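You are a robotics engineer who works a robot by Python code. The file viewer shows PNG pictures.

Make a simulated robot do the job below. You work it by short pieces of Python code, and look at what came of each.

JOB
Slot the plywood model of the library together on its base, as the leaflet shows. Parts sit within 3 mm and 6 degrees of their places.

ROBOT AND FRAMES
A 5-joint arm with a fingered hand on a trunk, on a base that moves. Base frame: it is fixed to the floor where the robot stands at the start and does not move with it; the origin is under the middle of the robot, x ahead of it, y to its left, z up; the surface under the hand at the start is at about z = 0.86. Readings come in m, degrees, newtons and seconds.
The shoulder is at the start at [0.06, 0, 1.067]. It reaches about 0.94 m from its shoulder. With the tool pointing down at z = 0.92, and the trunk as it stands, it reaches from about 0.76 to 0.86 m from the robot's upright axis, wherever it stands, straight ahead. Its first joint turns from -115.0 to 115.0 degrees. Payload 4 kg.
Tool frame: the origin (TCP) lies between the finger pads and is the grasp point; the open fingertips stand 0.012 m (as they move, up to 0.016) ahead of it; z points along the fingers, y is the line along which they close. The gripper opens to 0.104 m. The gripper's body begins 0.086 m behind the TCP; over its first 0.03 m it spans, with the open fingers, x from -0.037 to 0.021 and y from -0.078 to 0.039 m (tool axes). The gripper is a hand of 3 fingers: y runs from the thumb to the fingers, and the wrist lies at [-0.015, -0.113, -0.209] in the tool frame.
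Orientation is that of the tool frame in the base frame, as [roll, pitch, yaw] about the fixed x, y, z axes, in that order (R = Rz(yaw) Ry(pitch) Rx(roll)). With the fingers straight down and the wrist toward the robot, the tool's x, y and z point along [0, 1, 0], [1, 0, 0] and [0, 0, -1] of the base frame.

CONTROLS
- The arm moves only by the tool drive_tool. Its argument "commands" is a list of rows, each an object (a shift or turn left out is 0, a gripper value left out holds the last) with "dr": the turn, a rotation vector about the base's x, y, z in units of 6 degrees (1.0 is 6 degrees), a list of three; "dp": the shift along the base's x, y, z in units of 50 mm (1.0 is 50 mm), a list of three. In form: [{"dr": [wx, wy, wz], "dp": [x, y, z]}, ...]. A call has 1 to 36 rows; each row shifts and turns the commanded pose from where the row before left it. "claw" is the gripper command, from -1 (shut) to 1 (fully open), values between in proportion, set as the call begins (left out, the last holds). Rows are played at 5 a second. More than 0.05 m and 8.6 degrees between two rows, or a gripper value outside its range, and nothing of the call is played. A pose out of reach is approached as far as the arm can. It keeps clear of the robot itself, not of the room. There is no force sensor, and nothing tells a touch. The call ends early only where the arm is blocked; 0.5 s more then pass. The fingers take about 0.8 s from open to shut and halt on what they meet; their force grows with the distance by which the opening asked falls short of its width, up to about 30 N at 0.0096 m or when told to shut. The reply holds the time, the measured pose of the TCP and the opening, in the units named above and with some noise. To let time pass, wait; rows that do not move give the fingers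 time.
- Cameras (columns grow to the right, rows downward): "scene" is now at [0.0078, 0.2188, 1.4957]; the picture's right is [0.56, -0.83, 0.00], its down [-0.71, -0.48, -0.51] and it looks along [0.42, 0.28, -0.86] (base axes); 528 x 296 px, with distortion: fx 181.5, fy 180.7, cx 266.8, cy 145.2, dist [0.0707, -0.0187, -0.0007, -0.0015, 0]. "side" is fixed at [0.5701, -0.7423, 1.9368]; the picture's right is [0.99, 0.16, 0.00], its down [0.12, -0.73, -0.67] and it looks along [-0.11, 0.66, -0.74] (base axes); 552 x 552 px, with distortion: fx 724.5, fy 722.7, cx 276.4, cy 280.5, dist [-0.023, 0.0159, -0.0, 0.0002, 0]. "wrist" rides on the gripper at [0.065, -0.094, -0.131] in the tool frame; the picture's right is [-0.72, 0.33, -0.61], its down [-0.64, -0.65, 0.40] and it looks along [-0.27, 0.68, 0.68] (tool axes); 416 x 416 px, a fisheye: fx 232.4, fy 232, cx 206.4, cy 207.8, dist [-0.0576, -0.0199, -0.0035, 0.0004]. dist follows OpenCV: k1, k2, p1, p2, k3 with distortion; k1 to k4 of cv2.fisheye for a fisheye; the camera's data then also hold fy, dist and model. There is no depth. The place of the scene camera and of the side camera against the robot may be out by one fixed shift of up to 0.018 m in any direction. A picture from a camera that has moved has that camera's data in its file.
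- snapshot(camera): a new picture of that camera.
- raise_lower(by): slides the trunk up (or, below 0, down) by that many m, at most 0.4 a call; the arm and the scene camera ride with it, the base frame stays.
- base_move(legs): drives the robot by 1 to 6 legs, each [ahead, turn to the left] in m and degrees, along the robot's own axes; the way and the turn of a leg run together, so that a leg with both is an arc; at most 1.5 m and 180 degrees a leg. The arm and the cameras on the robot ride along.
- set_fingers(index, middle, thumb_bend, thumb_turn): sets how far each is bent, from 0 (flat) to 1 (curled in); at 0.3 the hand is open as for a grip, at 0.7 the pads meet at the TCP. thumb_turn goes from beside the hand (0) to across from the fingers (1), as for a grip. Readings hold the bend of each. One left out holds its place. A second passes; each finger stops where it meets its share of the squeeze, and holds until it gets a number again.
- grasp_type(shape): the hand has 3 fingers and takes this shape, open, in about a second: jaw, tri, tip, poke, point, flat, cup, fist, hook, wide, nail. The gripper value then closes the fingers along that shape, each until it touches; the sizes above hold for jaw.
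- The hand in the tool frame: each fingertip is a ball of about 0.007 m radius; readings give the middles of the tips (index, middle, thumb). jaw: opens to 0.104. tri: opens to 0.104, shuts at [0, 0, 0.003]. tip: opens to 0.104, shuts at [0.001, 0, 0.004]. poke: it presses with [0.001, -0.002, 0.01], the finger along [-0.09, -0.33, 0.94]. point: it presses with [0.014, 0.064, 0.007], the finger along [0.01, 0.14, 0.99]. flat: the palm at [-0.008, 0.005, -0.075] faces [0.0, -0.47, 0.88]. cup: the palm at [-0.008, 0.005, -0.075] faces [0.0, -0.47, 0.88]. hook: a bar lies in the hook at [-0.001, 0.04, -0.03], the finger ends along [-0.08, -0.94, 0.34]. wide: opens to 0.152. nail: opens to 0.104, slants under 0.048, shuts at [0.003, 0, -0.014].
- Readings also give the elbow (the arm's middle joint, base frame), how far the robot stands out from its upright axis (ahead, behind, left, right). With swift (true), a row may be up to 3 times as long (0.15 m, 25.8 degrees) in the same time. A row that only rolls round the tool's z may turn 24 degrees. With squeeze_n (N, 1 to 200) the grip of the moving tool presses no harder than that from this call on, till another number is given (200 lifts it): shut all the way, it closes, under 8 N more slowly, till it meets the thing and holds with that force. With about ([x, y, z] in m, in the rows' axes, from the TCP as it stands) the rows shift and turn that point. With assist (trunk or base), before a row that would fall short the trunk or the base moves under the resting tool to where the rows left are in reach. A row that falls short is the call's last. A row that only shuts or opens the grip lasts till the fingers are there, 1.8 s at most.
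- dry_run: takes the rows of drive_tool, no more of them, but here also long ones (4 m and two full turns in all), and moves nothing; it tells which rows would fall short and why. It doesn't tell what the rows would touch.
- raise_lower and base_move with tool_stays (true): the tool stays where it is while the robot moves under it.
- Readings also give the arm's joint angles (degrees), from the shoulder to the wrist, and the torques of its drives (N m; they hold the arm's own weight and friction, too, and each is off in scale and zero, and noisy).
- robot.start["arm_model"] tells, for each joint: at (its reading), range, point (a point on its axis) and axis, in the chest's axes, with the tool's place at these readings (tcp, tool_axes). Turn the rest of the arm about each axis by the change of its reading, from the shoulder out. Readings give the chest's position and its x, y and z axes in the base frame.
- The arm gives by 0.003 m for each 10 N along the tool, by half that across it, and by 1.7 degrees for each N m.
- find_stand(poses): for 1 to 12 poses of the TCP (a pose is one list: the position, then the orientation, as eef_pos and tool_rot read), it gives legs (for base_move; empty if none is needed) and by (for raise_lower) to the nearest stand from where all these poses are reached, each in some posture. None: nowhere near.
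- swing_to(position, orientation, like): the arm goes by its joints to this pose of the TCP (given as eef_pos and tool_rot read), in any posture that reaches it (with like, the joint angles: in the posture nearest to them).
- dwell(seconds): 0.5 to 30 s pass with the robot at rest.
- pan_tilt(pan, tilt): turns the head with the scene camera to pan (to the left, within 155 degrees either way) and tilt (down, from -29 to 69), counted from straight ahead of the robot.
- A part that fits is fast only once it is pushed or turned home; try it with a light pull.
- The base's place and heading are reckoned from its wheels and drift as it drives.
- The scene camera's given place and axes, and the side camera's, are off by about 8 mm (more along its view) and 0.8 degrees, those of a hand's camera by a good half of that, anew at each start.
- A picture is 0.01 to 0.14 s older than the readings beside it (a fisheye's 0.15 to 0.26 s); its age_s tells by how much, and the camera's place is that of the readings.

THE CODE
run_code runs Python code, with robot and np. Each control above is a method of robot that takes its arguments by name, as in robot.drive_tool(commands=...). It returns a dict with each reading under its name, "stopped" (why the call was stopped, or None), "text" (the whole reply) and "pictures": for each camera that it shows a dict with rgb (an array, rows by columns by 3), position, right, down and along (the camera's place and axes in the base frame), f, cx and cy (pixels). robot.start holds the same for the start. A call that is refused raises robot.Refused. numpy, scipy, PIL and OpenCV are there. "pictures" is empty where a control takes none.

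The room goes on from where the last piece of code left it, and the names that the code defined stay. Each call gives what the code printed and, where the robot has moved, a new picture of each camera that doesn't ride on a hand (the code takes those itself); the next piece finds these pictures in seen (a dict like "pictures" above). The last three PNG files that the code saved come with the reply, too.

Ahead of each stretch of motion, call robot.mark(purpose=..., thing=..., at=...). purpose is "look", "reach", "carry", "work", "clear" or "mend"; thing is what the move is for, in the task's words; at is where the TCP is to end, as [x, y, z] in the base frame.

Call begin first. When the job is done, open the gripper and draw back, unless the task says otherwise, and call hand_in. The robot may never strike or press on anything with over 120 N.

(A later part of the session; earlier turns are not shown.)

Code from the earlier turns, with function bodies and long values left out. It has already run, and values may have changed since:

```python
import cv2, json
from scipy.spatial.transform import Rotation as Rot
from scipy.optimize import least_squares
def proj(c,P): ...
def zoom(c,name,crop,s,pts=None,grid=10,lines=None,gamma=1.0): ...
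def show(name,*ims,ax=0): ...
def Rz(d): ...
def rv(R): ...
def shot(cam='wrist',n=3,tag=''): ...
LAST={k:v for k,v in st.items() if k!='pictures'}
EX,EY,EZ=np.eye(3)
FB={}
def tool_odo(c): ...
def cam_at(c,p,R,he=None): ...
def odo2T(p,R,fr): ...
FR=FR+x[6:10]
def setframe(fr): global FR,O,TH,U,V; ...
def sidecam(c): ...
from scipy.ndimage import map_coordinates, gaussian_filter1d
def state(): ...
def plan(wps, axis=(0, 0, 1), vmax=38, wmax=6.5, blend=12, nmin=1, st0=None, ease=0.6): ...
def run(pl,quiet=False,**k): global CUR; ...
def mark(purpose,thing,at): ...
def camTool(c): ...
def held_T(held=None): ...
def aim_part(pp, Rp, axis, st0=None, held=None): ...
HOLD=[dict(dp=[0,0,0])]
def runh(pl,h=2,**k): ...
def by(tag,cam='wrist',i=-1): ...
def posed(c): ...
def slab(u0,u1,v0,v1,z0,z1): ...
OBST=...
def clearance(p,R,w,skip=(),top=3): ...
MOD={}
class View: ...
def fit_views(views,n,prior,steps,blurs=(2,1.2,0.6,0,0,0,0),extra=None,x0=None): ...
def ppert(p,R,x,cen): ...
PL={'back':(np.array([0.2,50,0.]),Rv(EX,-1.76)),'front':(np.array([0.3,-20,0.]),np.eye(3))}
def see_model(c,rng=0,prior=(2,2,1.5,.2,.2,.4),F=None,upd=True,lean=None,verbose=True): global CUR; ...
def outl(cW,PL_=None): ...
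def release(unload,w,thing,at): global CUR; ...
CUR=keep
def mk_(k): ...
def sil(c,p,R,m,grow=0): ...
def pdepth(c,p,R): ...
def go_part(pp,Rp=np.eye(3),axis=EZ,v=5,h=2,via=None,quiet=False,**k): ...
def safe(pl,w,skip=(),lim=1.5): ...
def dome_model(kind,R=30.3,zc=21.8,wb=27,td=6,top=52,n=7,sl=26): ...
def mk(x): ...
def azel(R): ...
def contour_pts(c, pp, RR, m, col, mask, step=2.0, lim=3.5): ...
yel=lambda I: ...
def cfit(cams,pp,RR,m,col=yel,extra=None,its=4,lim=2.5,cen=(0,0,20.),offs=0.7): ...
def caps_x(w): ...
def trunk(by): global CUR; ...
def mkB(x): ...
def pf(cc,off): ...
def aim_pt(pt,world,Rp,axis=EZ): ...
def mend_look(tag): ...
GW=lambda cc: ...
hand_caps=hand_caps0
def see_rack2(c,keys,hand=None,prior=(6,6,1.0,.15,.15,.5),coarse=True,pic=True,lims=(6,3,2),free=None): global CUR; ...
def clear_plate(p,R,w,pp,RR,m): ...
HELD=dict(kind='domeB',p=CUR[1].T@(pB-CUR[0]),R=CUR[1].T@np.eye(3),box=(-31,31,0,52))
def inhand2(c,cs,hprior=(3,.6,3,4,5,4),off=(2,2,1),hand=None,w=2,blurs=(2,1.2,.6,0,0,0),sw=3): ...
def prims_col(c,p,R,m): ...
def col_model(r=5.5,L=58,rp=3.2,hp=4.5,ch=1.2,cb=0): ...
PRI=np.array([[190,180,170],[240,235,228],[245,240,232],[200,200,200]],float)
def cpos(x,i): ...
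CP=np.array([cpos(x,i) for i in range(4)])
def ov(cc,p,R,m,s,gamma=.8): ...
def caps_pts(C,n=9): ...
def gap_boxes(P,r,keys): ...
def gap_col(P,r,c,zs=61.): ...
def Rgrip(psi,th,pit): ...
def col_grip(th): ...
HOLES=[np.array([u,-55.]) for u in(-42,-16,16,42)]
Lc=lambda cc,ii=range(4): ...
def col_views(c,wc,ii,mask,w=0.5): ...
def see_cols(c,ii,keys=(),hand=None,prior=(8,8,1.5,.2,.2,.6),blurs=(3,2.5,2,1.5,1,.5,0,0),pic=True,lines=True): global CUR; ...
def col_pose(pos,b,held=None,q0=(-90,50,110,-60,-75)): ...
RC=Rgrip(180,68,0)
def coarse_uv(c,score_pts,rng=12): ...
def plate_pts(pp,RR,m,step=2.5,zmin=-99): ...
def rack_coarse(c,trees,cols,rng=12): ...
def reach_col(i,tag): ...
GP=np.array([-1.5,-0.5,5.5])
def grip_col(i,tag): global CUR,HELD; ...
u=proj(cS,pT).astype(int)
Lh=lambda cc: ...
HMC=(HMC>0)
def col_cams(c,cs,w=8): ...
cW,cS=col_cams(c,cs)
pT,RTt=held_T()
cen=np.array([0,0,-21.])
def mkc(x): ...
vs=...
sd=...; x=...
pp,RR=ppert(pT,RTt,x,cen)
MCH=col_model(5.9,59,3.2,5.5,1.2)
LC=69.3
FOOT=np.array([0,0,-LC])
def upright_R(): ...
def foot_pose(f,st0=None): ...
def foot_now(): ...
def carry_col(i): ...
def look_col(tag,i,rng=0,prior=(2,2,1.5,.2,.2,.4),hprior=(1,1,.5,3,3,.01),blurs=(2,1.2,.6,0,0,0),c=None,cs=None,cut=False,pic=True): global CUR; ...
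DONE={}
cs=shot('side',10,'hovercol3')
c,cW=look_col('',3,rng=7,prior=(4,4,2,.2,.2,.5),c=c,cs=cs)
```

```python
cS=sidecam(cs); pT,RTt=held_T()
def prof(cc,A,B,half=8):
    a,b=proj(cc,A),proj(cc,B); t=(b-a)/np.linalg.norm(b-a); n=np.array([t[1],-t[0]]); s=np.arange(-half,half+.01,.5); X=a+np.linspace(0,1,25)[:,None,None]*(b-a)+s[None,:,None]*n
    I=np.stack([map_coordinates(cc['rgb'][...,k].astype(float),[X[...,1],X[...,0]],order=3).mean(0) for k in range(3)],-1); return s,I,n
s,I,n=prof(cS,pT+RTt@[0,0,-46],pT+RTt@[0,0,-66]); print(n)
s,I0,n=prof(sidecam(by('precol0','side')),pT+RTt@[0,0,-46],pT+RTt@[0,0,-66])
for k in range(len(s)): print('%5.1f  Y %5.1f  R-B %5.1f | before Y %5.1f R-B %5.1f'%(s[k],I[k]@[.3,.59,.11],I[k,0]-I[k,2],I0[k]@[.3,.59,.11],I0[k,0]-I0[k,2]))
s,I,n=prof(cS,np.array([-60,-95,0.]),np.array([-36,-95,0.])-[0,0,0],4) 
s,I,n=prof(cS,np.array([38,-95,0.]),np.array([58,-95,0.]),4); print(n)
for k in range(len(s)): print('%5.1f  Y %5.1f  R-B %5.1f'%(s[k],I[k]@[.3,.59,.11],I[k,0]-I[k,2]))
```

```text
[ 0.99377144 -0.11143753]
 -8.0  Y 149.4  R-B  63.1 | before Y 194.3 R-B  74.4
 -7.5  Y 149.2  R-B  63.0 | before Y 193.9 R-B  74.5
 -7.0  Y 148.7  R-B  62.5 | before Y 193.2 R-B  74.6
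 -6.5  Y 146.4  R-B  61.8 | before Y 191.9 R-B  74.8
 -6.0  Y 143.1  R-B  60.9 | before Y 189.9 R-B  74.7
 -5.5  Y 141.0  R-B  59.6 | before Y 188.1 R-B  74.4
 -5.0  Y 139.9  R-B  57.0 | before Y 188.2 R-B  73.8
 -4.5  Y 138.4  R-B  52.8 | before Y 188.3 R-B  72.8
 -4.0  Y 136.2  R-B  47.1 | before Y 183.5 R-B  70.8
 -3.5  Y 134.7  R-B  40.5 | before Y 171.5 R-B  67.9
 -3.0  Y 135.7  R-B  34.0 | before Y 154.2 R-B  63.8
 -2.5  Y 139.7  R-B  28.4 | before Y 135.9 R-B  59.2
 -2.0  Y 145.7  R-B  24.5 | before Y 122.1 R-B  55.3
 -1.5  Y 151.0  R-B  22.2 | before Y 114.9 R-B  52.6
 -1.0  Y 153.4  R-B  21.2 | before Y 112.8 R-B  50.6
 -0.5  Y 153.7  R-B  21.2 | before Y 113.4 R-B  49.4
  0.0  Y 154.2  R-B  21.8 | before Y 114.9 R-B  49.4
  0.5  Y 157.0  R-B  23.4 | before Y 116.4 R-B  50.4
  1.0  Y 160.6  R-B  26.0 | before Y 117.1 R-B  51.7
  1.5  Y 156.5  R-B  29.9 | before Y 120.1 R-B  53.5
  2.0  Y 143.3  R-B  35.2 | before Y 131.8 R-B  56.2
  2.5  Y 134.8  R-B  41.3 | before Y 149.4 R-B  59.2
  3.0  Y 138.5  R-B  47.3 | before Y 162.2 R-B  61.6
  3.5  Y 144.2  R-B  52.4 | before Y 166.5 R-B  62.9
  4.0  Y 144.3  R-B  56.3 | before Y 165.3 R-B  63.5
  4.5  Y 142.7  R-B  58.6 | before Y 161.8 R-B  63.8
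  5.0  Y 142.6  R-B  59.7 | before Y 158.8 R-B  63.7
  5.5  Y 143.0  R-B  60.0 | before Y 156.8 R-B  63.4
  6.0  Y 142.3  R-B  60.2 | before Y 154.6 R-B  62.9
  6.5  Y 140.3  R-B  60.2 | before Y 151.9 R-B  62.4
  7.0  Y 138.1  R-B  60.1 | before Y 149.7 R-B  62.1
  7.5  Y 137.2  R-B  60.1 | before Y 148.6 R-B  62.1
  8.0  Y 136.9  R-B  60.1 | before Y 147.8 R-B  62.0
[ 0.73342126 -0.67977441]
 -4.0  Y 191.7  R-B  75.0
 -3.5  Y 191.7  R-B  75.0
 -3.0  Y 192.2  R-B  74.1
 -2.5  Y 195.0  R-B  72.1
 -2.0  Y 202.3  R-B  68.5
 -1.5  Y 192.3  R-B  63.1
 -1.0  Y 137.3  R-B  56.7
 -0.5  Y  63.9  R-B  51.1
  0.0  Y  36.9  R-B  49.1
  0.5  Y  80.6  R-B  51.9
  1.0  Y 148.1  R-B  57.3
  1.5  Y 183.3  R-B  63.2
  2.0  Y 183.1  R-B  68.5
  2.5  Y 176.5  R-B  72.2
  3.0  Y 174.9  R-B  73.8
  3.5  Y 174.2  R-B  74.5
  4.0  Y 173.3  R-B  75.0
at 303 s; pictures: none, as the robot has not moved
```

```python
def chroma(c):
    I=c['rgb'].astype(np.float32); return (I[...,0]-I[...,2])/(I.sum(-1)+15)
def col_centres(cc,p,R,zs,mask,dz=2.0):
    S=chroma(cc); out=[]
    for z in zs:
        A=p+R@[0,0,z-dz]; B=p+R@[0,0,z+dz]; a,b=proj(cc,A),proj(cc,B); t=(b-a)/np.linalg.norm(b-a); n=np.array([t[1],-t[0]]); M=(A+B)/2
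        rp=5.9*cc['f']/np.linalg.norm(M-cc['position']); s=np.arange(-rp-4.5,rp+4.5,.1); X=a+np.linspace(0,1,5)[:,None,None]*(b-a)+s[None,:,None]*n
        xi=np.round(X[:,abs(s)<rp+2.5]).astype(int)
        if mask[xi[...,1],xi[...,0]].any(): continue
        f=map_coordinates(S,[X[...,1],X[...,0]],order=1).mean(0); k0=np.argmin(np.where(abs(s)<rp*.7,f,9)); e=[]
        for sg in(-1,1):
            far=f[(sg*s>rp+2.5)].mean(); ins=f[(sg*s>rp-4.2)&(sg*s<max(rp-2.5,.6))].mean() if rp>5 else f[k0]
            if far-ins<0.04: break
            k=k0
            while 0<k<len(s)-1 and f[k]<(far+ins)/2: k+=sg
            e.append(s[k])
        if len(e)==2 and abs((e[1]-e[0])/2-rp)<1.2: out.append((z,proj(cc,M)+n*(e[0]+e[1])/2,n,(e[1]-e[0])/2-rp))
    return out
def look_col(tag,i,rng=0,prior=(2,2,1.5,.2,.2,.4),c=None,cs=None,pic=True,loc=True):
    global CUR
    c=c or shot('wrist',6,tag); cs=cs or shot('side',12,tag); m=MOD['col']; H=np.r_[HOLES[i],0]
    po,Ro=odo2T(*tool_odo(c),FR); cW=cam_at(c,po,Ro); msk=HMC|sil(camTool(c),HELD['p'],HELD['R'],m,4)
    for j in DONE: msk|=sil(cW,DONE[j],np.eye(3),MCH,4)
    c['mask']=msk
    if loc: see_model(c,rng=rng,prior=prior,lean={k:0.05 for k in PL},F={k:v for k,v in FB.items() if k!=['hoL','hiL','hiR','hoR'][i] and k not in [['hoL','hiL','hiR','hoR'][j] for j in DONE]})
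    cW,cS=col_cams(c,cs); p0,R0=held_T(); cen=np.array([0,0,-21.]); cW['mask']=cW['mask'].copy()
    for j in DONE: cS['mask']=cS['mask']|sil(cS,DONE[j],np.eye(3),MCH,0); cW['mask']|=sil(cW,DONE[j],np.eye(3),MCH,0)
    x=np.zeros(6); cut=max(-LC,-p0[2])
    if p0[2]>LC+1:
        v=View(cW,lambda c_,x:prims_col(c_,*ppert(p0,R0,x,cen),m),cW['mask'],1); v.pri=PRI
        x,sd,dx=fit_views([v],6,[.5,.5,.7,3,3,.01],[.2,.2,.3,.4,.4,.4],blurs=(2,1.2,.6,0,0))
    for it in range(3):
        pp,RR=ppert(p0,R0,x,cen); ow=col_centres(cW,pp,RR,np.arange(cut+5,-30,3.5),cW['mask']); os_=col_centres(cS,pp,RR,np.r_[np.arange(cut+5,-36,3.5)],cS['mask'])
        def f(y):
            p,R=ppert(p0,R0,np.r_[y[:2],x[2],y[2:],0],cen)
            return np.r_[[(proj(cW,p+R@[0,0,z])-uv)@n/.35 for z,uv,n,_ in ow],[(proj(cS,p+R@[0,0,z])-uv)@n/.25 for z,uv,n,_ in os_],y/[.6,.6,3,3]]
        s_=least_squares(f,x[[0,1,3,4]],loss='soft_l1'); x[[0,1,3,4]]=s_.x
    pp,RR=ppert(p0,R0,x,cen); HELD.update(p=CUR[1].T@(pp-CUR[0]),R=CUR[1].T@RR)
    print('moved',np.round(x,2),'n',len(ow),len(os_),'res',np.round(s_.fun[:-4]*.3,1).tolist(),'| foot off',np.round(pp+RR@FOOT-H,2),'lean',np.round(np.degrees(RR[:2,2]),1))
    if pic:
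        ims=[]; A=np.linspace(0,6.283,30); ring=np.c_[np.cos(A),np.sin(A),0*A]
        for cc,s,o in((cW,7,ow),(cS,11,os_)):
            L=[proj(cc,pp+RR@[0,0,z]+5.9*ring@RR.T) for z in(0,-LC)]+[proj(cc,pp+np.outer(np.linspace(0,1,8),RR@FOOT)),(proj(cc,H+6.1*ring),(255,0,0))]
            uv=np.vstack([l if not isinstance(l,tuple) else l[0] for l in L]); crop=tuple(np.r_[np.floor(uv.min(0))-12,np.ceil(uv.max(0))+12].astype(int)); P=np.array([a[1] for a in o]) if o else None
            z2=[zoom(cc,None,crop,s,grid=0,gamma=.8),zoom(cc,None,crop,s,grid=0,gamma=.8,lines=L,pts=P)]
            ims+=[np.vstack(z2)] if cc is cW else z2
        show('a.png',*ims,ax=1)
    return c,cW
c,cW=look_col('',3,c=c,cs=cs,loc=False)
```

```text
moved [ 0.6   0.01 -0.63 -1.3  -0.39  0.  ] n 9 5 res [-0.2, -0.1, -0.0, 0.1, 0.1, 0.4, 0.3, 0.0, -0.3, 0.9, -0.2, -0.1, -0.0, -0.1] | foot off [ -2.06 -13.85   5.58] lean [-2.5  2.6]
at 303 s; pictures: a.png
```

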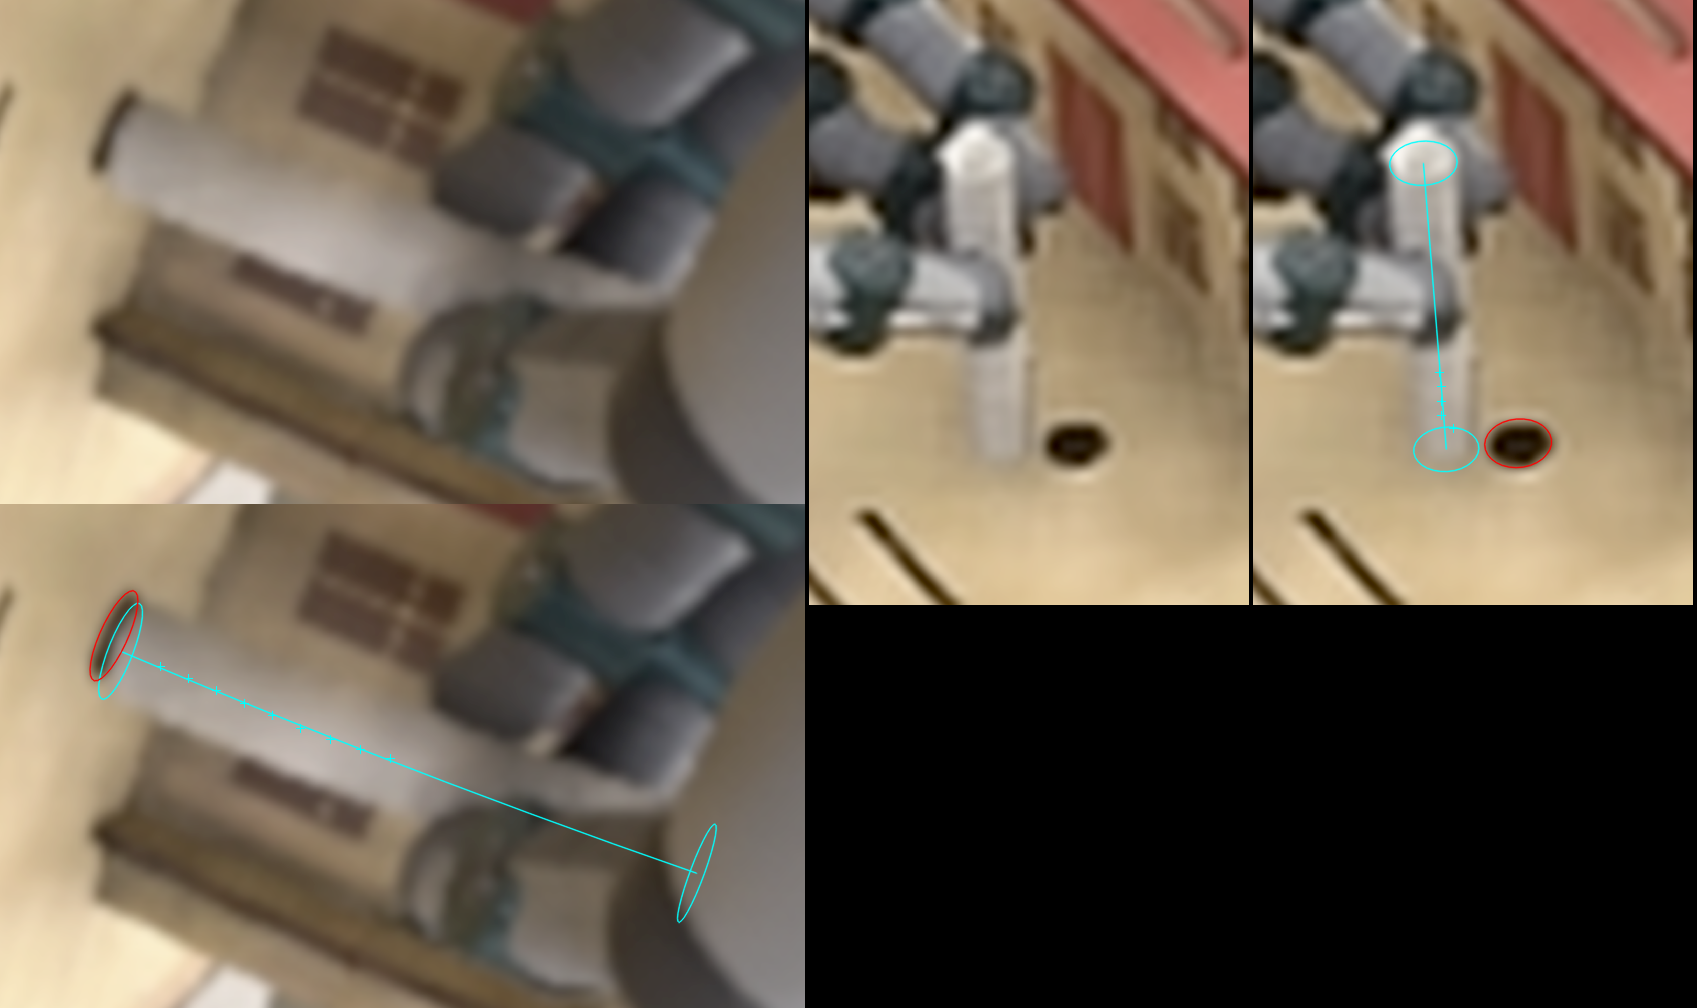

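```python
def go_foot(fs,v=6,h=2,lim=1.5):
    pl=plan([foot_pose(f)+(v,) for f in fs],ease=0.3,blend=2); safe(pl,9,lim=lim); return runh(pl,h)
H=np.r_[HOLES[3],0]; go_foot([H+[0,0,2.2]],v=7)
c,cW=look_col('hovercol3b',3); print(LAST['fingertips'])
```

```text
clear [(2.5, 'roof', 7), (5.5, 'roof', 7)] left 0.00 rows 3
aim [ 35.4 -57.   51.7] left 0.00 rows 5
t 304.5 eef [ 35.5 -57.6  52.3] [172.8, 63.6, 171.7] open 0.005 q [-60.1, 28.1, 138.1, -57.5, -71.0] tq [-0.2, -16.54, -3.45, -0.85, 0.03] base [-0.1691, -0.0782, -21.3] chestz 1.0754
seen [ 34.87 -56.59  51.64] corr [ 0.12  1.1  -0.69  0.13  0.06 -0.17] sd [0.07 0.16 0.07] ['hiL', 'hoL', 'treeL', 'fenceL', 'hiR', 'treeR', 'fenceR'] {'back': (0, 1.0), 'front': (0, 0.09), 'sideL': (0, 0.11), 'sideR': (0, -0.56)} rms 0.63
moved [ 0.05 -0.07  0.38  0.25  1.6   0.  ] n 9 4 res [-0.1, -0.1, -0.1, -0.0, 0.3, 0.3, 0.1, -0.1, -0.2, 0.1, 0.2, -0.1, -0.5] | foot off [-1.19  1.42  2.58] lean [ 0.8 -1.3]
[[0.0073, 0.0071, 0.0035], [-0.0114, 0.0073, 0.0041], [0.0, -0.0142, 0.0024]]
at 305 s; pictures: scene, side, a.png
```

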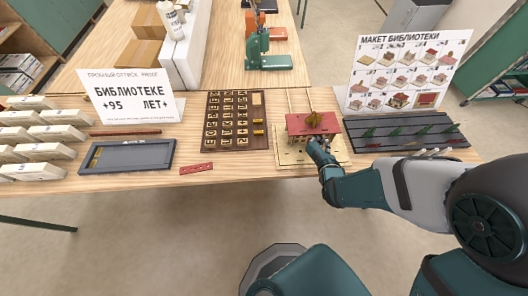

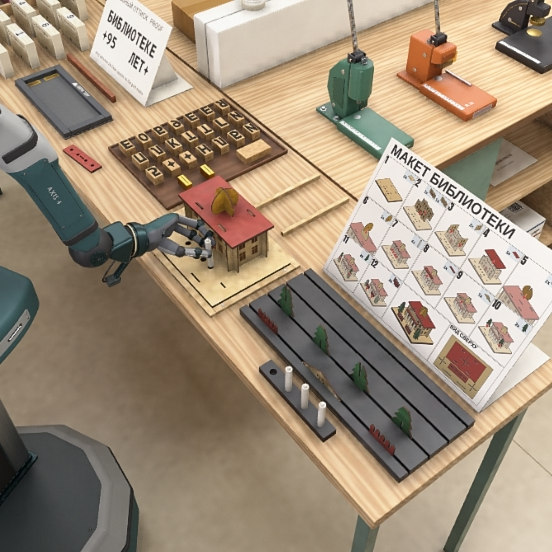

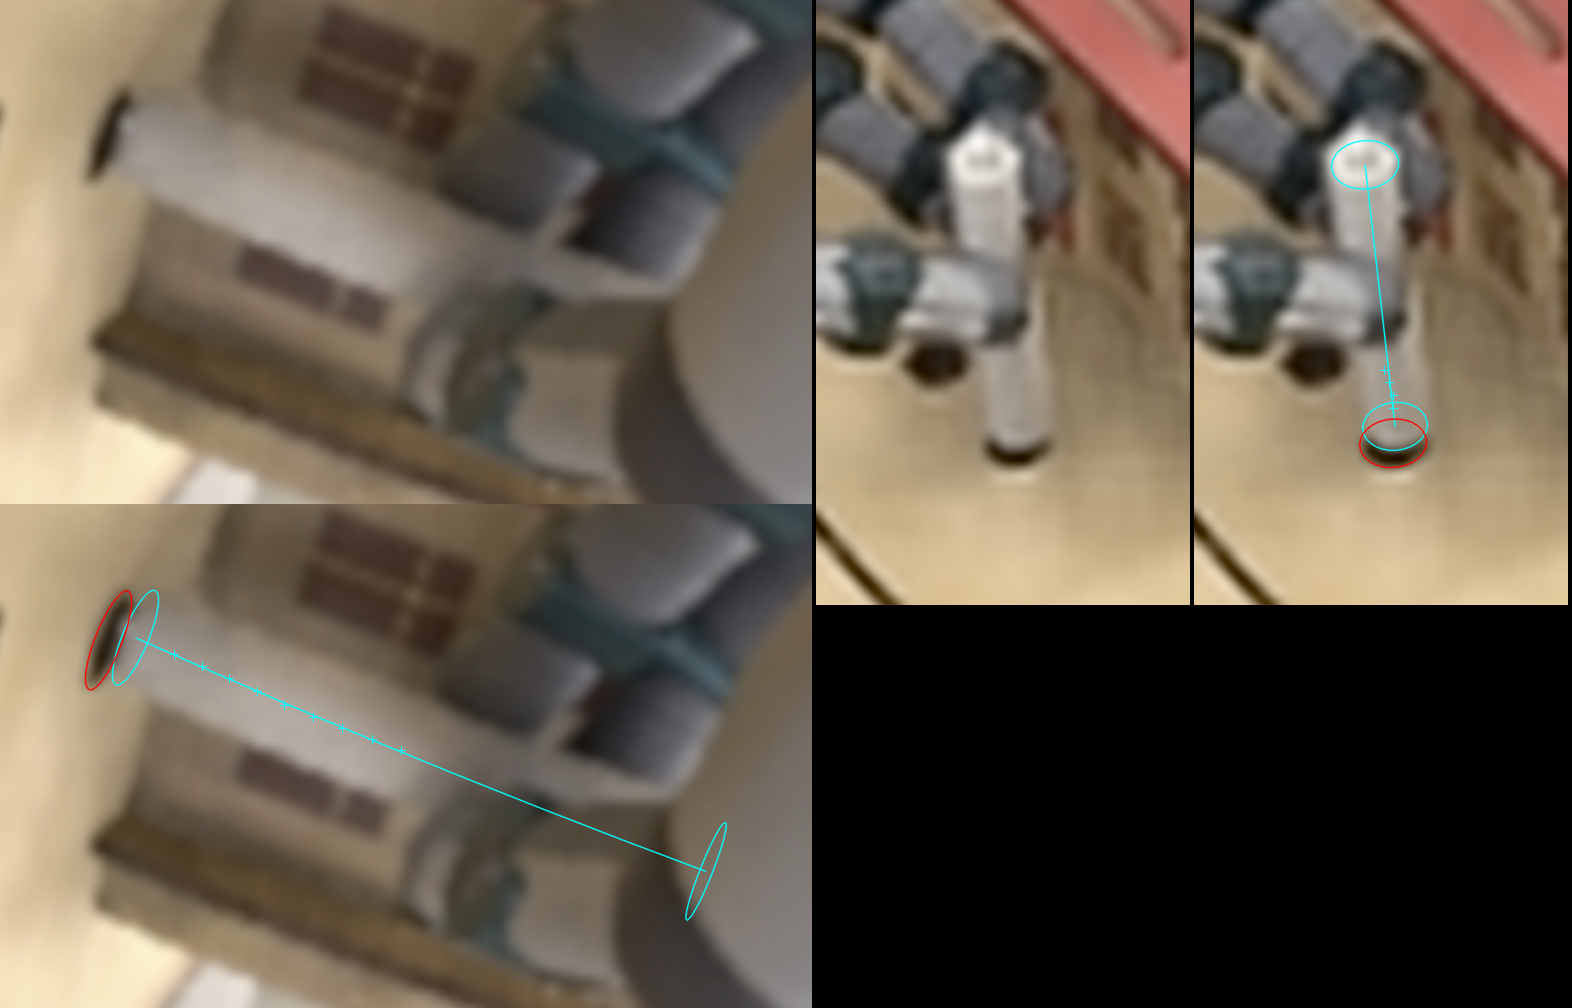

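```python
go_foot([H+[0,0,1.2],H+[0,0,-4.5]],v=3)
c,cW=look_col('incol3',3); print(LAST['fingertips'])
```

```text
clear [(2.9, 'roof', 8), (3.7, 'roof', 8)] left 0.00 rows 3
aim [ 35.4 -57.   44.5] left 0.00 rows 5
t 305.6 eef [ 37.7 -55.9  45.9] [175.1, 63.4, 173.7] open 0.005 q [-60.0, 28.9, 137.6, -56.9, -71.5] tq [-0.17, -17.61, -3.96, -0.87, 0.1] base [-0.1691, -0.0782, -21.3] chestz 1.0754
seen [ 36.   -56.86  44.7 ] corr [-1.33 -0.59 -0.3   0.17  0.07 -0.06] sd [0.06 0.16 0.06] ['hiL', 'hoL', 'treeL', 'fenceL', 'hiR', 'treeR', 'fenceR'] {'back': (0, 1.0), 'front': (0, 0.09), 'sideL': (0, 0.11), 'sideR': (0, -0.56)} rms 0.41
moved [ 0.32  0.18  0.   -0.36  0.38  0.  ] n 7 3 res [-0.1, -0.2, -0.0, 0.1, 0.3, 0.2, -0.1, -0.0, -0.0, 0.0] | foot off [ 0.23  0.18 -4.35] lean [ 0.9 -0.2]
[[0.0073, 0.0071, 0.0035], [-0.0114, 0.0073, 0.0041], [0.0, -0.0142, 0.0024]]
at 306 s; pictures: scene, side, a.png
```

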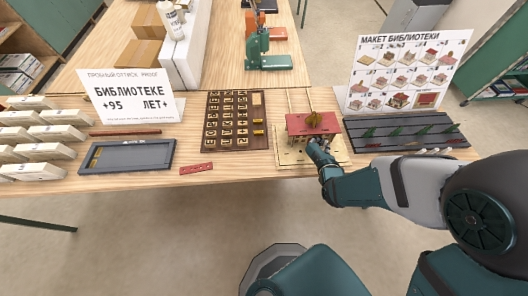

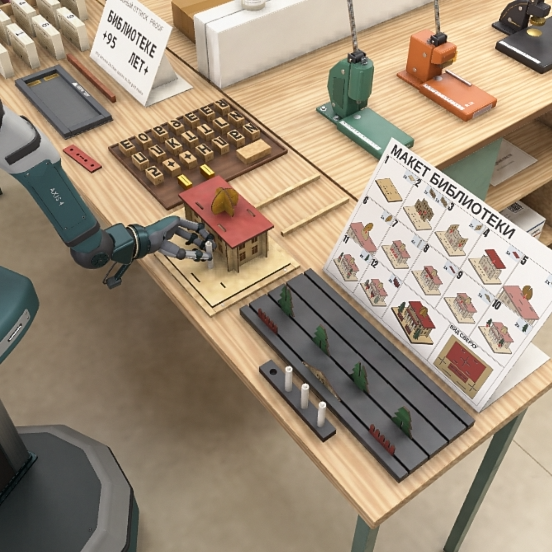

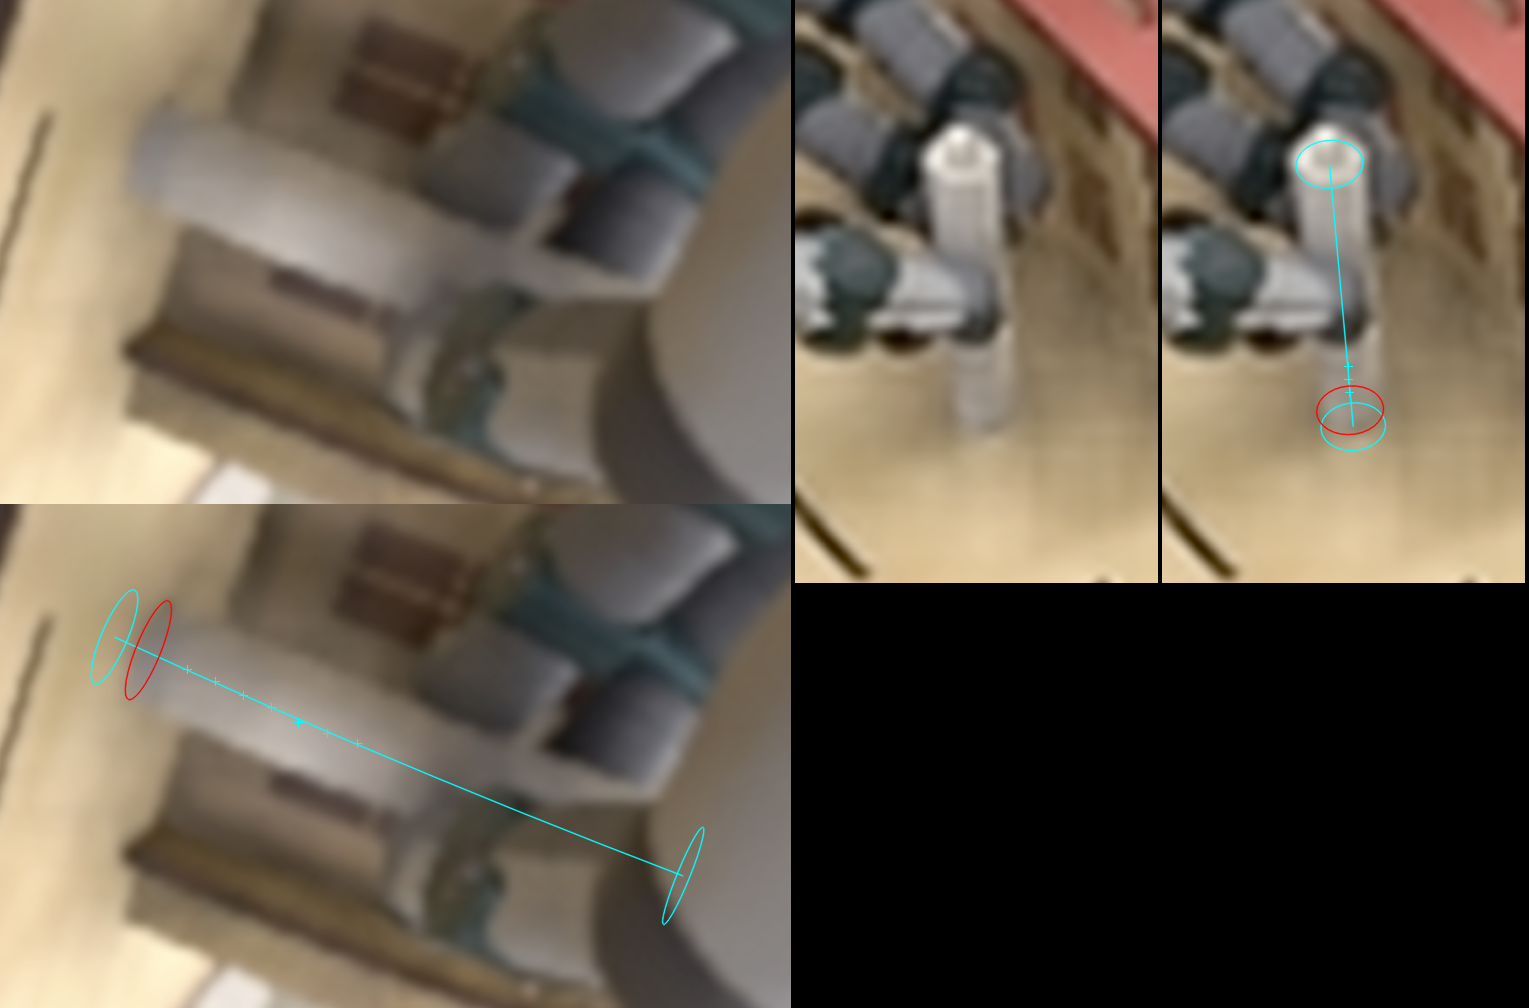

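```python
mark('work','column',CUR[0]-[0,0,5])
runh(plan([(CUR[0]+[0,0,-7],None,3.5)],ease=0),2)
c,cW=look_col('incol3b',3); print(LAST['fingertips'])
```

```text
aim [ 36.  -56.9  37.7] left -0.00 rows 5
t 306.7 eef [ 35.9 -56.   41.2] [174.8, 63.6, 173.5] open 0.005 q [-60.0, 30.0, 137.4, -58.1, -71.5] tq [-0.23, -14.17, -1.6, 0.06, 0.26] base [-0.1691, -0.0782, -21.3] chestz 1.0755
seen [ 35.96 -56.81  39.94] corr [ 0.67  0.06 -0.7   0.09  0.17  0.12] sd [0.08 0.17 0.07] ['hiL', 'hoL', 'treeL', 'fenceL', 'hiR', 'treeR'] {'back': (0, 1.0), 'front': (0, 0.09), 'sideL': (0, 0.11), 'sideR': (0, -0.56)} rms 0.70
moved [-0.22 -0.21  0.   -0.16 -1.37  0.  ] n 6 2 res [-0.1, 0.1, 0.2, 0.1, -0.1, -0.3, 0.0, -0.0] | foot off [ 0.6  -0.49 -9.1 ] lean [0.  0.7]
[[0.0073, 0.0071, 0.0035], [-0.0114, 0.0073, 0.0041], [0.0, -0.0142, 0.0024]]
at 307 s; pictures: scene, side, a.png
```

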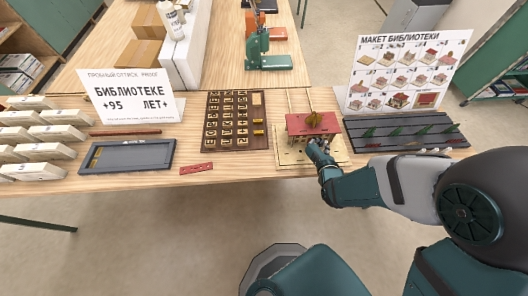

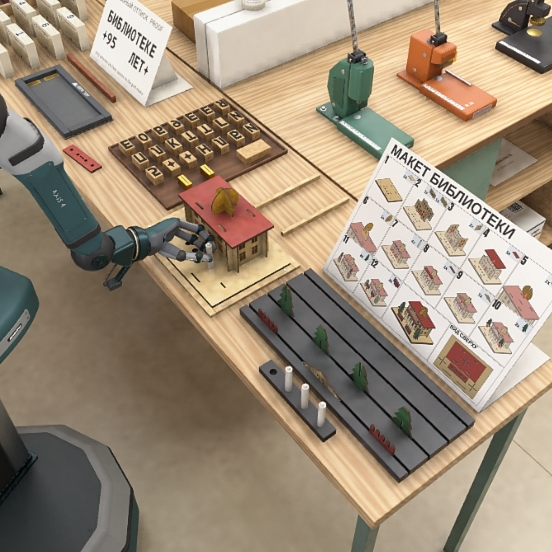

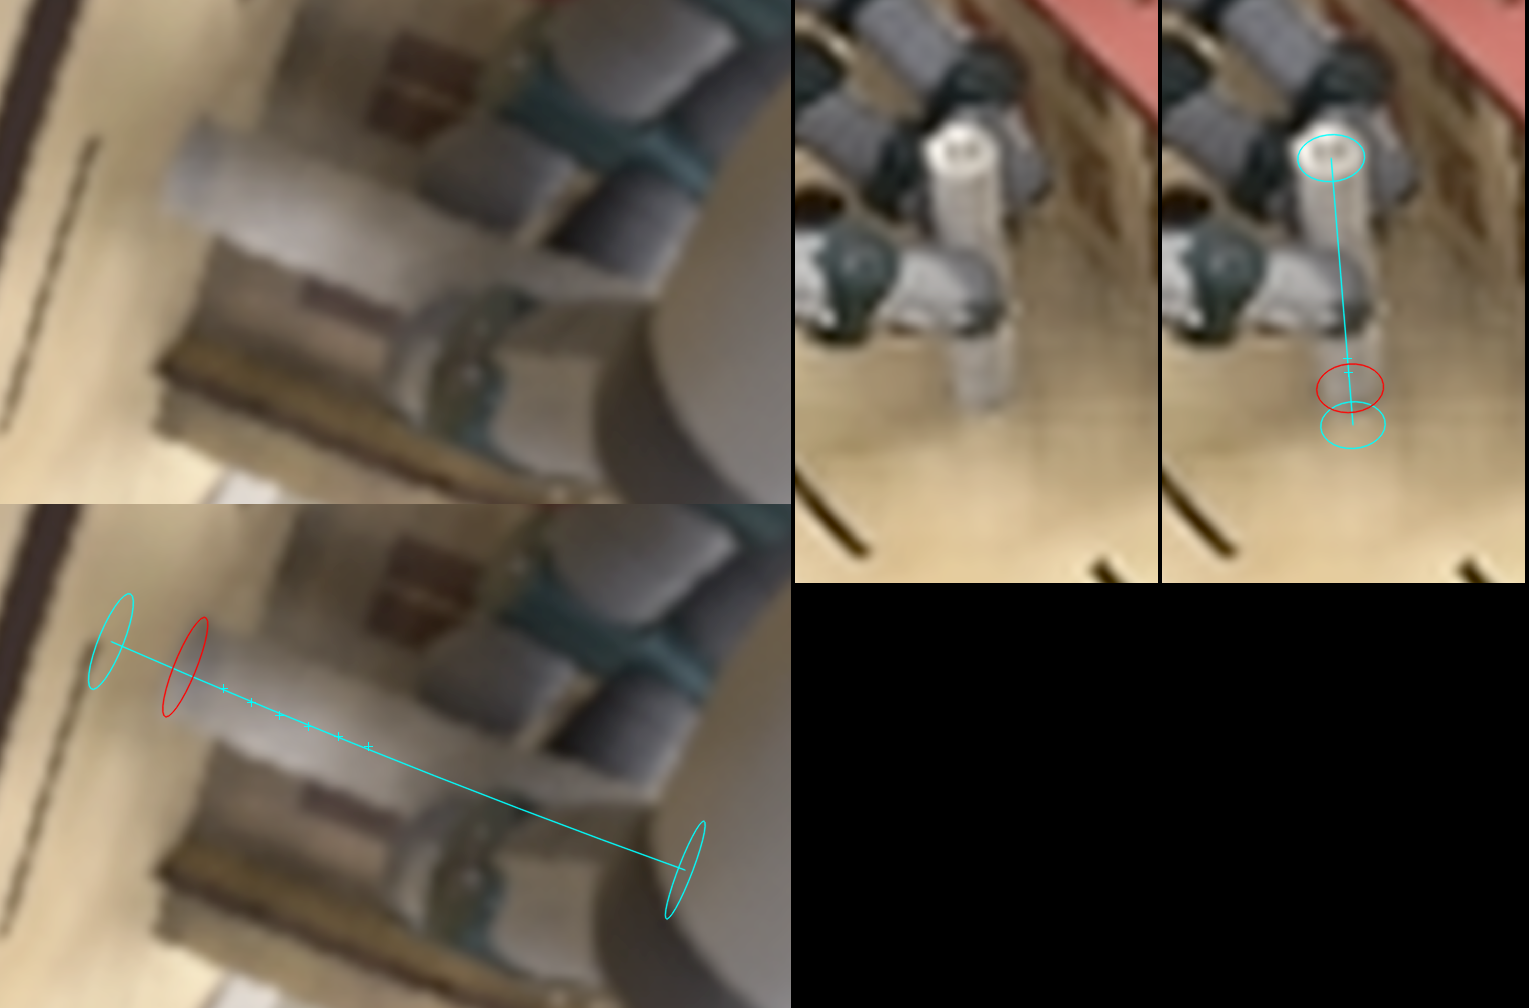

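```python
def frame_of(c):
    po,Ro=tool_odo(c); p,R=c['pose']; yaw=rv(Ro@R.T@Rz(-FR[3]))[2]+FR[3]; return np.r_[po-Rz(yaw)@p,yaw]
def use_frame(fr):
    global CUR
    B=Rz(FR[3]); po,Ro=FR[:3]+B@CUR[0],B@CUR[1]; setframe(fr); CUR=list(odo2T(po,Ro,FR))
def mean_frame(cs_,at):
    # mean of the frames of several pictures, right at the place at
    Fs=[frame_of(c) for c in cs_]; yaw=np.mean([f[3] for f in Fs]); o=np.mean([f[:3]+Rz(f[3])@at for f in Fs],0); return np.r_[o-Rz(yaw)@at,yaw]
FRM=mean_frame([by(t) for t in('hovercol3','hovercol3b','incol3','incol3b')],np.array([35,-57,45.])); FRH=mean_frame([by('precol0'),by('pregripcol0')],np.array([310,-115,45.])); print(FRM,FRH)
GP=np.array([-1.5,-2.5,5.5]); GC=dict(kind='col',R=RC.T.copy(),p=GP+RC.T@[0,0,21.])
def col_done(i,unload):
    DONE[i]=np.r_[HOLES[i],61.]; OBST['pcol%d'%i]=slab(HOLES[i][0]-5.3,HOLES[i][0]+5.3,-60.3,-49.7,0,66)
    release(unload,22,'column',CUR[0]-30*CUR[1][:,2]*[1,1,0])
def next_col(i,tag):
    tz=CUR[1][:,2]*[1,1,0]; tz/=np.linalg.norm(tz); back=CUR[0]-34*tz+[0,0,2]; d0=CUR[0].copy(); use_frame(FRH); back+=CUR[0]-d0
    pg,Rg,qg=col_pose(CP[i],state()[1]); t2=Rg[:,2]*[1,1,0]; t2/=np.linalg.norm(t2); mark('reach','column',pg)
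    pl=plan([(back,None,14),(np.array([90,-125,62.]),None,36),(pg-45*t2+[0,0,16],Rg,36),(pg-14*t2+[0,0,2],Rg,18),(pg,Rg,9)],blend=22,ease=0.2)
    print([clearance(p,R,22,skip=('col%d'%i,),top=1)[0] for p,R in pl['poses'][:6]]); pl2=dict(pl); pl2['poses']=pl['poses'][4:]; safe(pl2,22,skip=('col%d'%i,),lim=5); runh(pl,2)
    c=shot('wrist',6,tag); cs=shot('side',8,tag)
    cW=see_cols(c,list(range(i,4)),keys=['treeB1','treeA1'] if i<2 else ['treeB1','treeA2'],prior=(1.5,1.5,1,.2,.2,.2),blurs=(1.5,1,.7,.5,0,0),lines=False,pic=False)
    print('column axis in the tool',np.round(CUR[1].T@(CP[i]-[0,0,21]-CUR[0]),2),'wanted',GP)
    tp=np.array(LAST['fingertips'])*1000; T3=CUR[0]+(tp+[0,0,3])@CUR[1].T; cS=sidecam(cs); u=proj(cS,CP[i]).astype(int)
    show('a.png',zoom(c,None,(120,200,240,320),6,grid=0,lines=Lc(cW,[i]),pts=proj(cW,T3),gamma=.7),zoom(cs,None,(u[0]-35,u[1]-30,u[0]+25,u[1]+40),10,grid=0,lines=Lc(cS,[i]),pts=proj(cS,T3)),zoom(cs,None,(175,215,245,285),10,grid=0,lines=[np.vstack([u,u[:1]]) for j in DONE for l,u in prims_col(cS,DONE[j],np.eye(3),MCH)[-3:]]),ax=1)
col_done(3,2.0); next_col(1,'pregripcol1')
```

```text
[327.48884845 276.76071033 870.59112701 -46.71907028] [323.75926094 274.40417572 869.51873614 -46.6400129 ]
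Traceback (most recent call last):
  File "code182", line 24, in <module>
    col_done(3,2.0); next_col(1,'pregripcol1')
                     ~~~~~~~~^^^^^^^^^^^^^^^^^
  File "code182", line 17, in next_col
    pl=plan([(back,None,14),(np.array([90,-125,62.]),None,36),(pg-45*t2+[0,0,16],Rg,36),(pg-14*t2+[0,0,2],Rg,18),(pg,Rg,9)],blend=22,ease=0.2)
  File "code21", line 47, in plan
    assert e<0.05 and (qq>=QLO).all() and (qq<=QHI).all(),('ik',pos(x),qq,e)
           ^^^^^^^^^^^^^^^^^^^^^^^^^^^^^^^^^^^^^^^^^^^^^^
AssertionError: ('ik', array([  91.64436404, -122.21431314,   60.81867526]), array([-52.68970907,  21.74862542, 148.23304332, -60.76073237,
       -71.39831529]), np.float64(1.8454532426750032e-13))
at 308 s; pictures: scene, side
```

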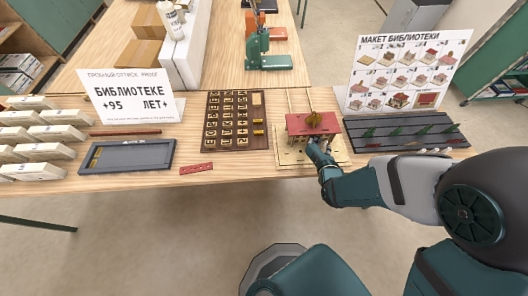

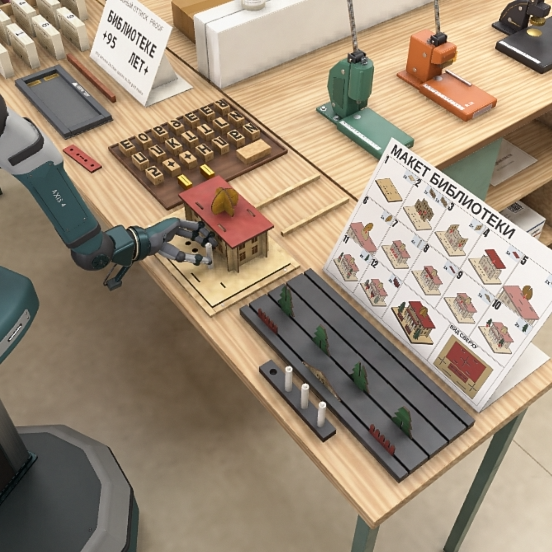

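```python
def conv(p,R,f0,f1): B=Rz(f0[3]); return odo2T(f0[:3]+B@p,B@R,f1)
use_frame(FRM)
def next_col(i,tag):
    tz=CUR[1][:,2]*[1,1,0]; tz/=np.linalg.norm(tz); back=CUR[0]-24*tz+[0,0,1]; R0=CUR[1].copy(); f0=FR.copy()
    ws=[back,np.array([back[0]+4,-101,back[2]+6]),np.array([95,-103,58.])]; use_frame(FRH); ws=[conv(w,R0,f0,FRH)[0] for w in ws]
    pg,Rg,qg=col_pose(CP[i],state()[1]); t2=Rg[:,2]*[1,1,0]; t2/=np.linalg.norm(t2); mark('reach','column',pg)
    pl=plan([(ws[0],None,12),(ws[1],None,20),(ws[2],None,32),(pg-45*t2+[0,0,16],Rg,38),(pg-14*t2+[0,0,2],Rg,18),(pg,Rg,9)],blend=12,ease=0.15)
    P0,r0=caps_pts(hand_caps(22)); gs=[]
    for p,R in pl['poses'][1:]:
        p,R=conv(p,R,FRH,f0); P=p+P0@R.T; gs.append((round(min(gap_col(P,r0,DONE[j]) for j in DONE),1),round(gap_boxes(P,r0,['roof','front','sideL','sideR'])[0],1)))
    print(gs[:12],np.max(pl['qs'],0)[2]); assert min(g_[0] for g_ in gs[3:])>2 and min(g_[1] for g_ in gs)>0.5
    pl2=dict(pl); pl2['poses']=pl['poses'][10:]; safe(pl2,22,skip=('col%d'%i,)+tuple('pcol%d'%j for j in DONE),lim=5); runh(pl,2)
    c=shot('wrist',6,tag); cs=shot('side',8,tag)
    cW=see_cols(c,list(range(i,4)),keys=['treeB1','treeA1'] if i<2 else ['treeB1','treeA2'],prior=(1.5,1.5,1,.2,.2,.2),blurs=(1.5,1,.7,.5,0,0),lines=False,pic=False)
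    print('column axis in the tool',np.round(CUR[1].T@(CP[i]-[0,0,21]-CUR[0]),2),'wanted',GP)
    tp=np.array(LAST['fingertips'])*1000; T3=CUR[0]+(tp+[0,0,3])@CUR[1].T; cS=sidecam(cs); u=proj(cS,CP[i]).astype(int)
    show('a.png',zoom(c,None,(120,200,240,320),5,grid=0,lines=Lc(cW,[i]),pts=proj(cW,T3),gamma=.7),zoom(cs,None,(u[0]-35,u[1]-30,u[0]+25,u[1]+40),9,grid=0,lines=Lc(cS,[i]),pts=proj(cS,T3)),zoom(cs,None,(175,215,235,285),9,grid=0,lines=[np.vstack([u,u[:1]]) for j in DONE for l,u in prims_col(cS,DONE[j],np.eye(3),MCH)[-4:]]),ax=1)
next_col(1,'pregripcol1')
```

```text
[(5.6, 11.1), (11.4, 17.7), (15.7, 27.3), (19.9, 38.3), (14.3, 39.9), (18.1, 38.4), (24.8, 38.7), (48.9, 42.2), (75.0, 58.8), (95.9, 78.1), (121.6, 94.2), (150.1, 116.9)] 145.28487726659336
clear [(18.1, 'pedi', 4), (20.6, 'pedi', 4)] left 0.00 rows 17
aim [ 361.5 -109.2   41.2] left 0.00 rows 19
t 312.3 eef [ 362.8 -109.7   40.5] [-177.8, 67.7, 149.2] open 0.0211 q [-27.2, 37.2, 122.2, -51.2, -76.8] tq [-0.06, -20.37, -5.4, -0.88, 0.07] base [-0.1691, -0.0782, -21.3] chestz 1.0754
tool [ 361.45 -109.42   40.46] corr [-1.24  0.33  0.6 ] [-0.11 -0.23  0.39] sd [0.1  0.1  0.12] [0.81, 0.98, 1.15, 1.04, 0.85]
column axis in the tool [-2.18 -2.35  5.31] wanted [-1.5 -2.5  5.5]
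at 312 s; pictures: scene, side, a.png
```

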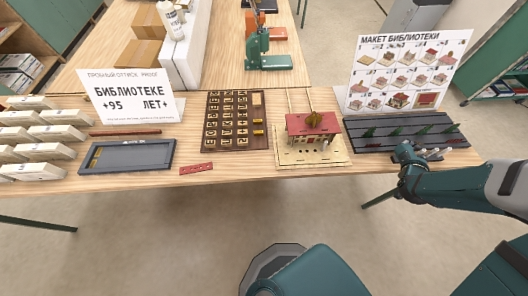

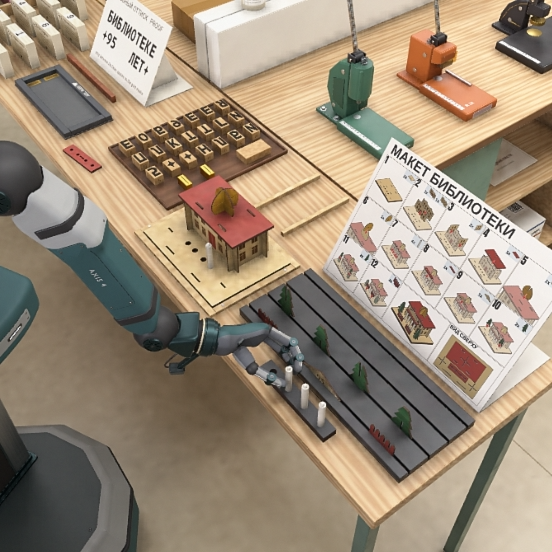

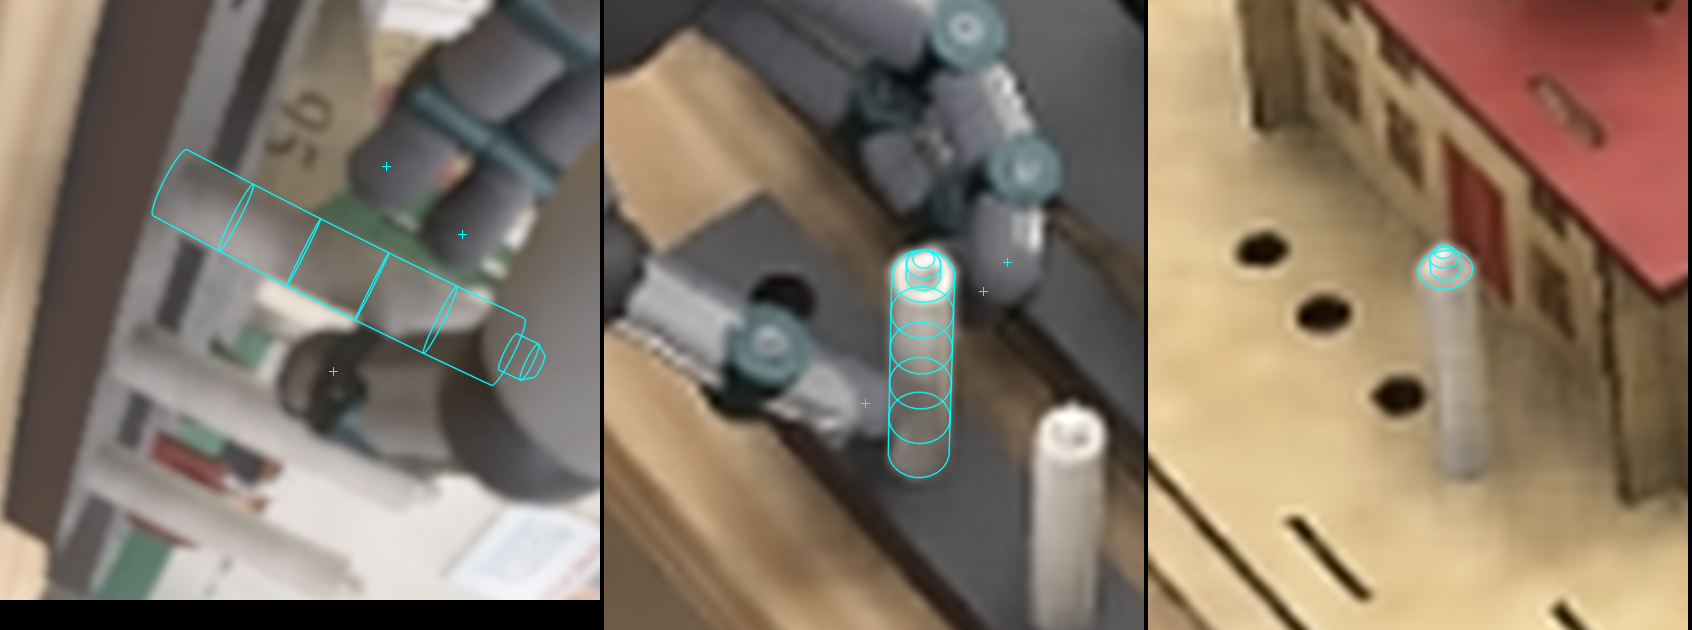

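```python
def fit_lift(c,cs):
    cW,cS=col_cams(c,cs); pT,RTt=held_T(); cen=np.array([0,0,-21.]); m=MOD['col']
    vs=[View(cW,lambda c,x:prims_col(c,*ppert(pT,RTt,x,cen),m),cW['mask'],1),View(cS,lambda c,x:prims_col(c,*ppert(pT+x[6:9],RTt,x,cen),m),cS['mask'],2)]
    for v in vs: v.pri=PRI
    x,sd,dx=fit_views(vs,9,[2,2,.5,8,8,.01,.5,.5,.3],[.2,.2,.3,.4,.4,.4,.2,.2,.2],blurs=(3,2.5,2,1.5,1,.5,0,0)); pp,RR=ppert(pT,RTt,x,cen)
    HELD.update(p=CUR[1].T@(pp-CUR[0]),R=CUR[1].T@RR); print('in hand',np.round(x,1),[round(float(v.rms),2) for v in vs])
    show('b.png',ov(cW,pp,RR,m,500),ov(cS,pp+x[6:9],RR,m,500),ax=1); assert abs(x[3:5]).max()<12
def col_gaps(pl,w):
    P0,r0=caps_pts(hand_caps(w)); gs=[]
    for p,R in pl['poses'][1:]:
        P=p+P0@R.T; A=p+R@HELD['p']+np.outer(np.linspace(0,1,6),R@HELD['R']@FOOT)
        gs.append((min([gap_col(P,r0,DONE[j])-.5 for j in DONE]+[99]),min([gap_col(A,np.full(6,6.),DONE[j])-.5 for j in DONE]+[99]),gap_boxes(P,r0,['roof','front','sideL','sideR'])[0]))
    return np.round(np.min(gs,0),1)
def carry_col(i):
    use_frame(FRM); H=np.r_[HOLES[i],0]
    pl=plan([foot_pose([110,-101,18])+(38,),foot_pose(H+[-6,-44,14])+(32,),foot_pose(H+[-3,-5,4.5])+(14,)],blend=14,ease=0.3); gp=col_gaps(pl,9); print('gaps',gp,np.max(pl['qs'],0)[2]); assert gp.min()>1.5; runh(pl,2)
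def go_foot(fs,v=6,h=2,lim=0.5):
    pl=plan([foot_pose(f)+(v,) for f in fs],ease=0.3,blend=2); gp=col_gaps(pl,9); print('gaps',gp); assert gp.min()>lim; return runh(pl,h)
c,cs=grip_col(1,'liftcol1'); fit_lift(c,cs); carry_col(2)
c,cW=look_col('hovercol2',2,rng=3)
```

```text
grip 0.0044 [[0.0059, 0.0086, 0.0056], [-0.0112, 0.0102, 0.0041], [0.0, -0.0123, 0.0032]]
aim [ 361.5 -109.2   70.5] left 0.00 rows 7
t 315.7 eef [ 361.4 -107.7   70.5] [-177.8, 67.6, 149.2] open 0.0044 q [-27.3, 32.5, 122.8, -47.3, -76.8] tq [0.2, -19.6, -5.43, -0.97, 0.07] base [-0.1691, -0.0782, -21.3] chestz 1.0754
0.0044 [[0.0059, 0.0086, 0.0056], [-0.0112, 0.0102, 0.0041], [0.0, -0.0123, 0.0032]]
in hand [-1.7  0.7  1.1  2.9 -3.5  0.  -0.3  0.1 -0.1] [1.01, 1.1]
gaps [12.5 17.4 10.4] 146.88674023052187
aim [  8.1 -64.2  52. ] left -0.00 rows 17
t 319.2 eef [  7.2 -64.1  53.6] [173.1, 64.5, 175.3] open 0.0044 q [-63.2, 27.7, 139.9, -59.6, -71.9] tq [-0.31, -17.17, -3.8, -0.89, 0.12] base [-0.1691, -0.0782, -21.3] chestz 1.0754
seen [  6.91 -63.65  52.83] corr [ 0.1   0.3  -0.18  0.28  0.   -0.26] sd [0.07 0.19 0.07] ['hiL', 'hoL', 'treeL', 'fenceL', 'treeR', 'fenceR'] {'back': (0, 1.0), 'front': (0, 0.09), 'sideL': (0, 0.11), 'sideR': (0, -0.56)} rms 0.53
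moved [-0.06 -0.04  0.8   0.24 -0.4   0.  ] n 7 0 res [0.1, -0.0, -0.0, -0.0, 0.0, 0.0, -0.1] | foot off [-4.2  -4.23  6.11] lean [-0.  -0.3]
at 319 s; pictures: scene, side, b.png, a.png
```

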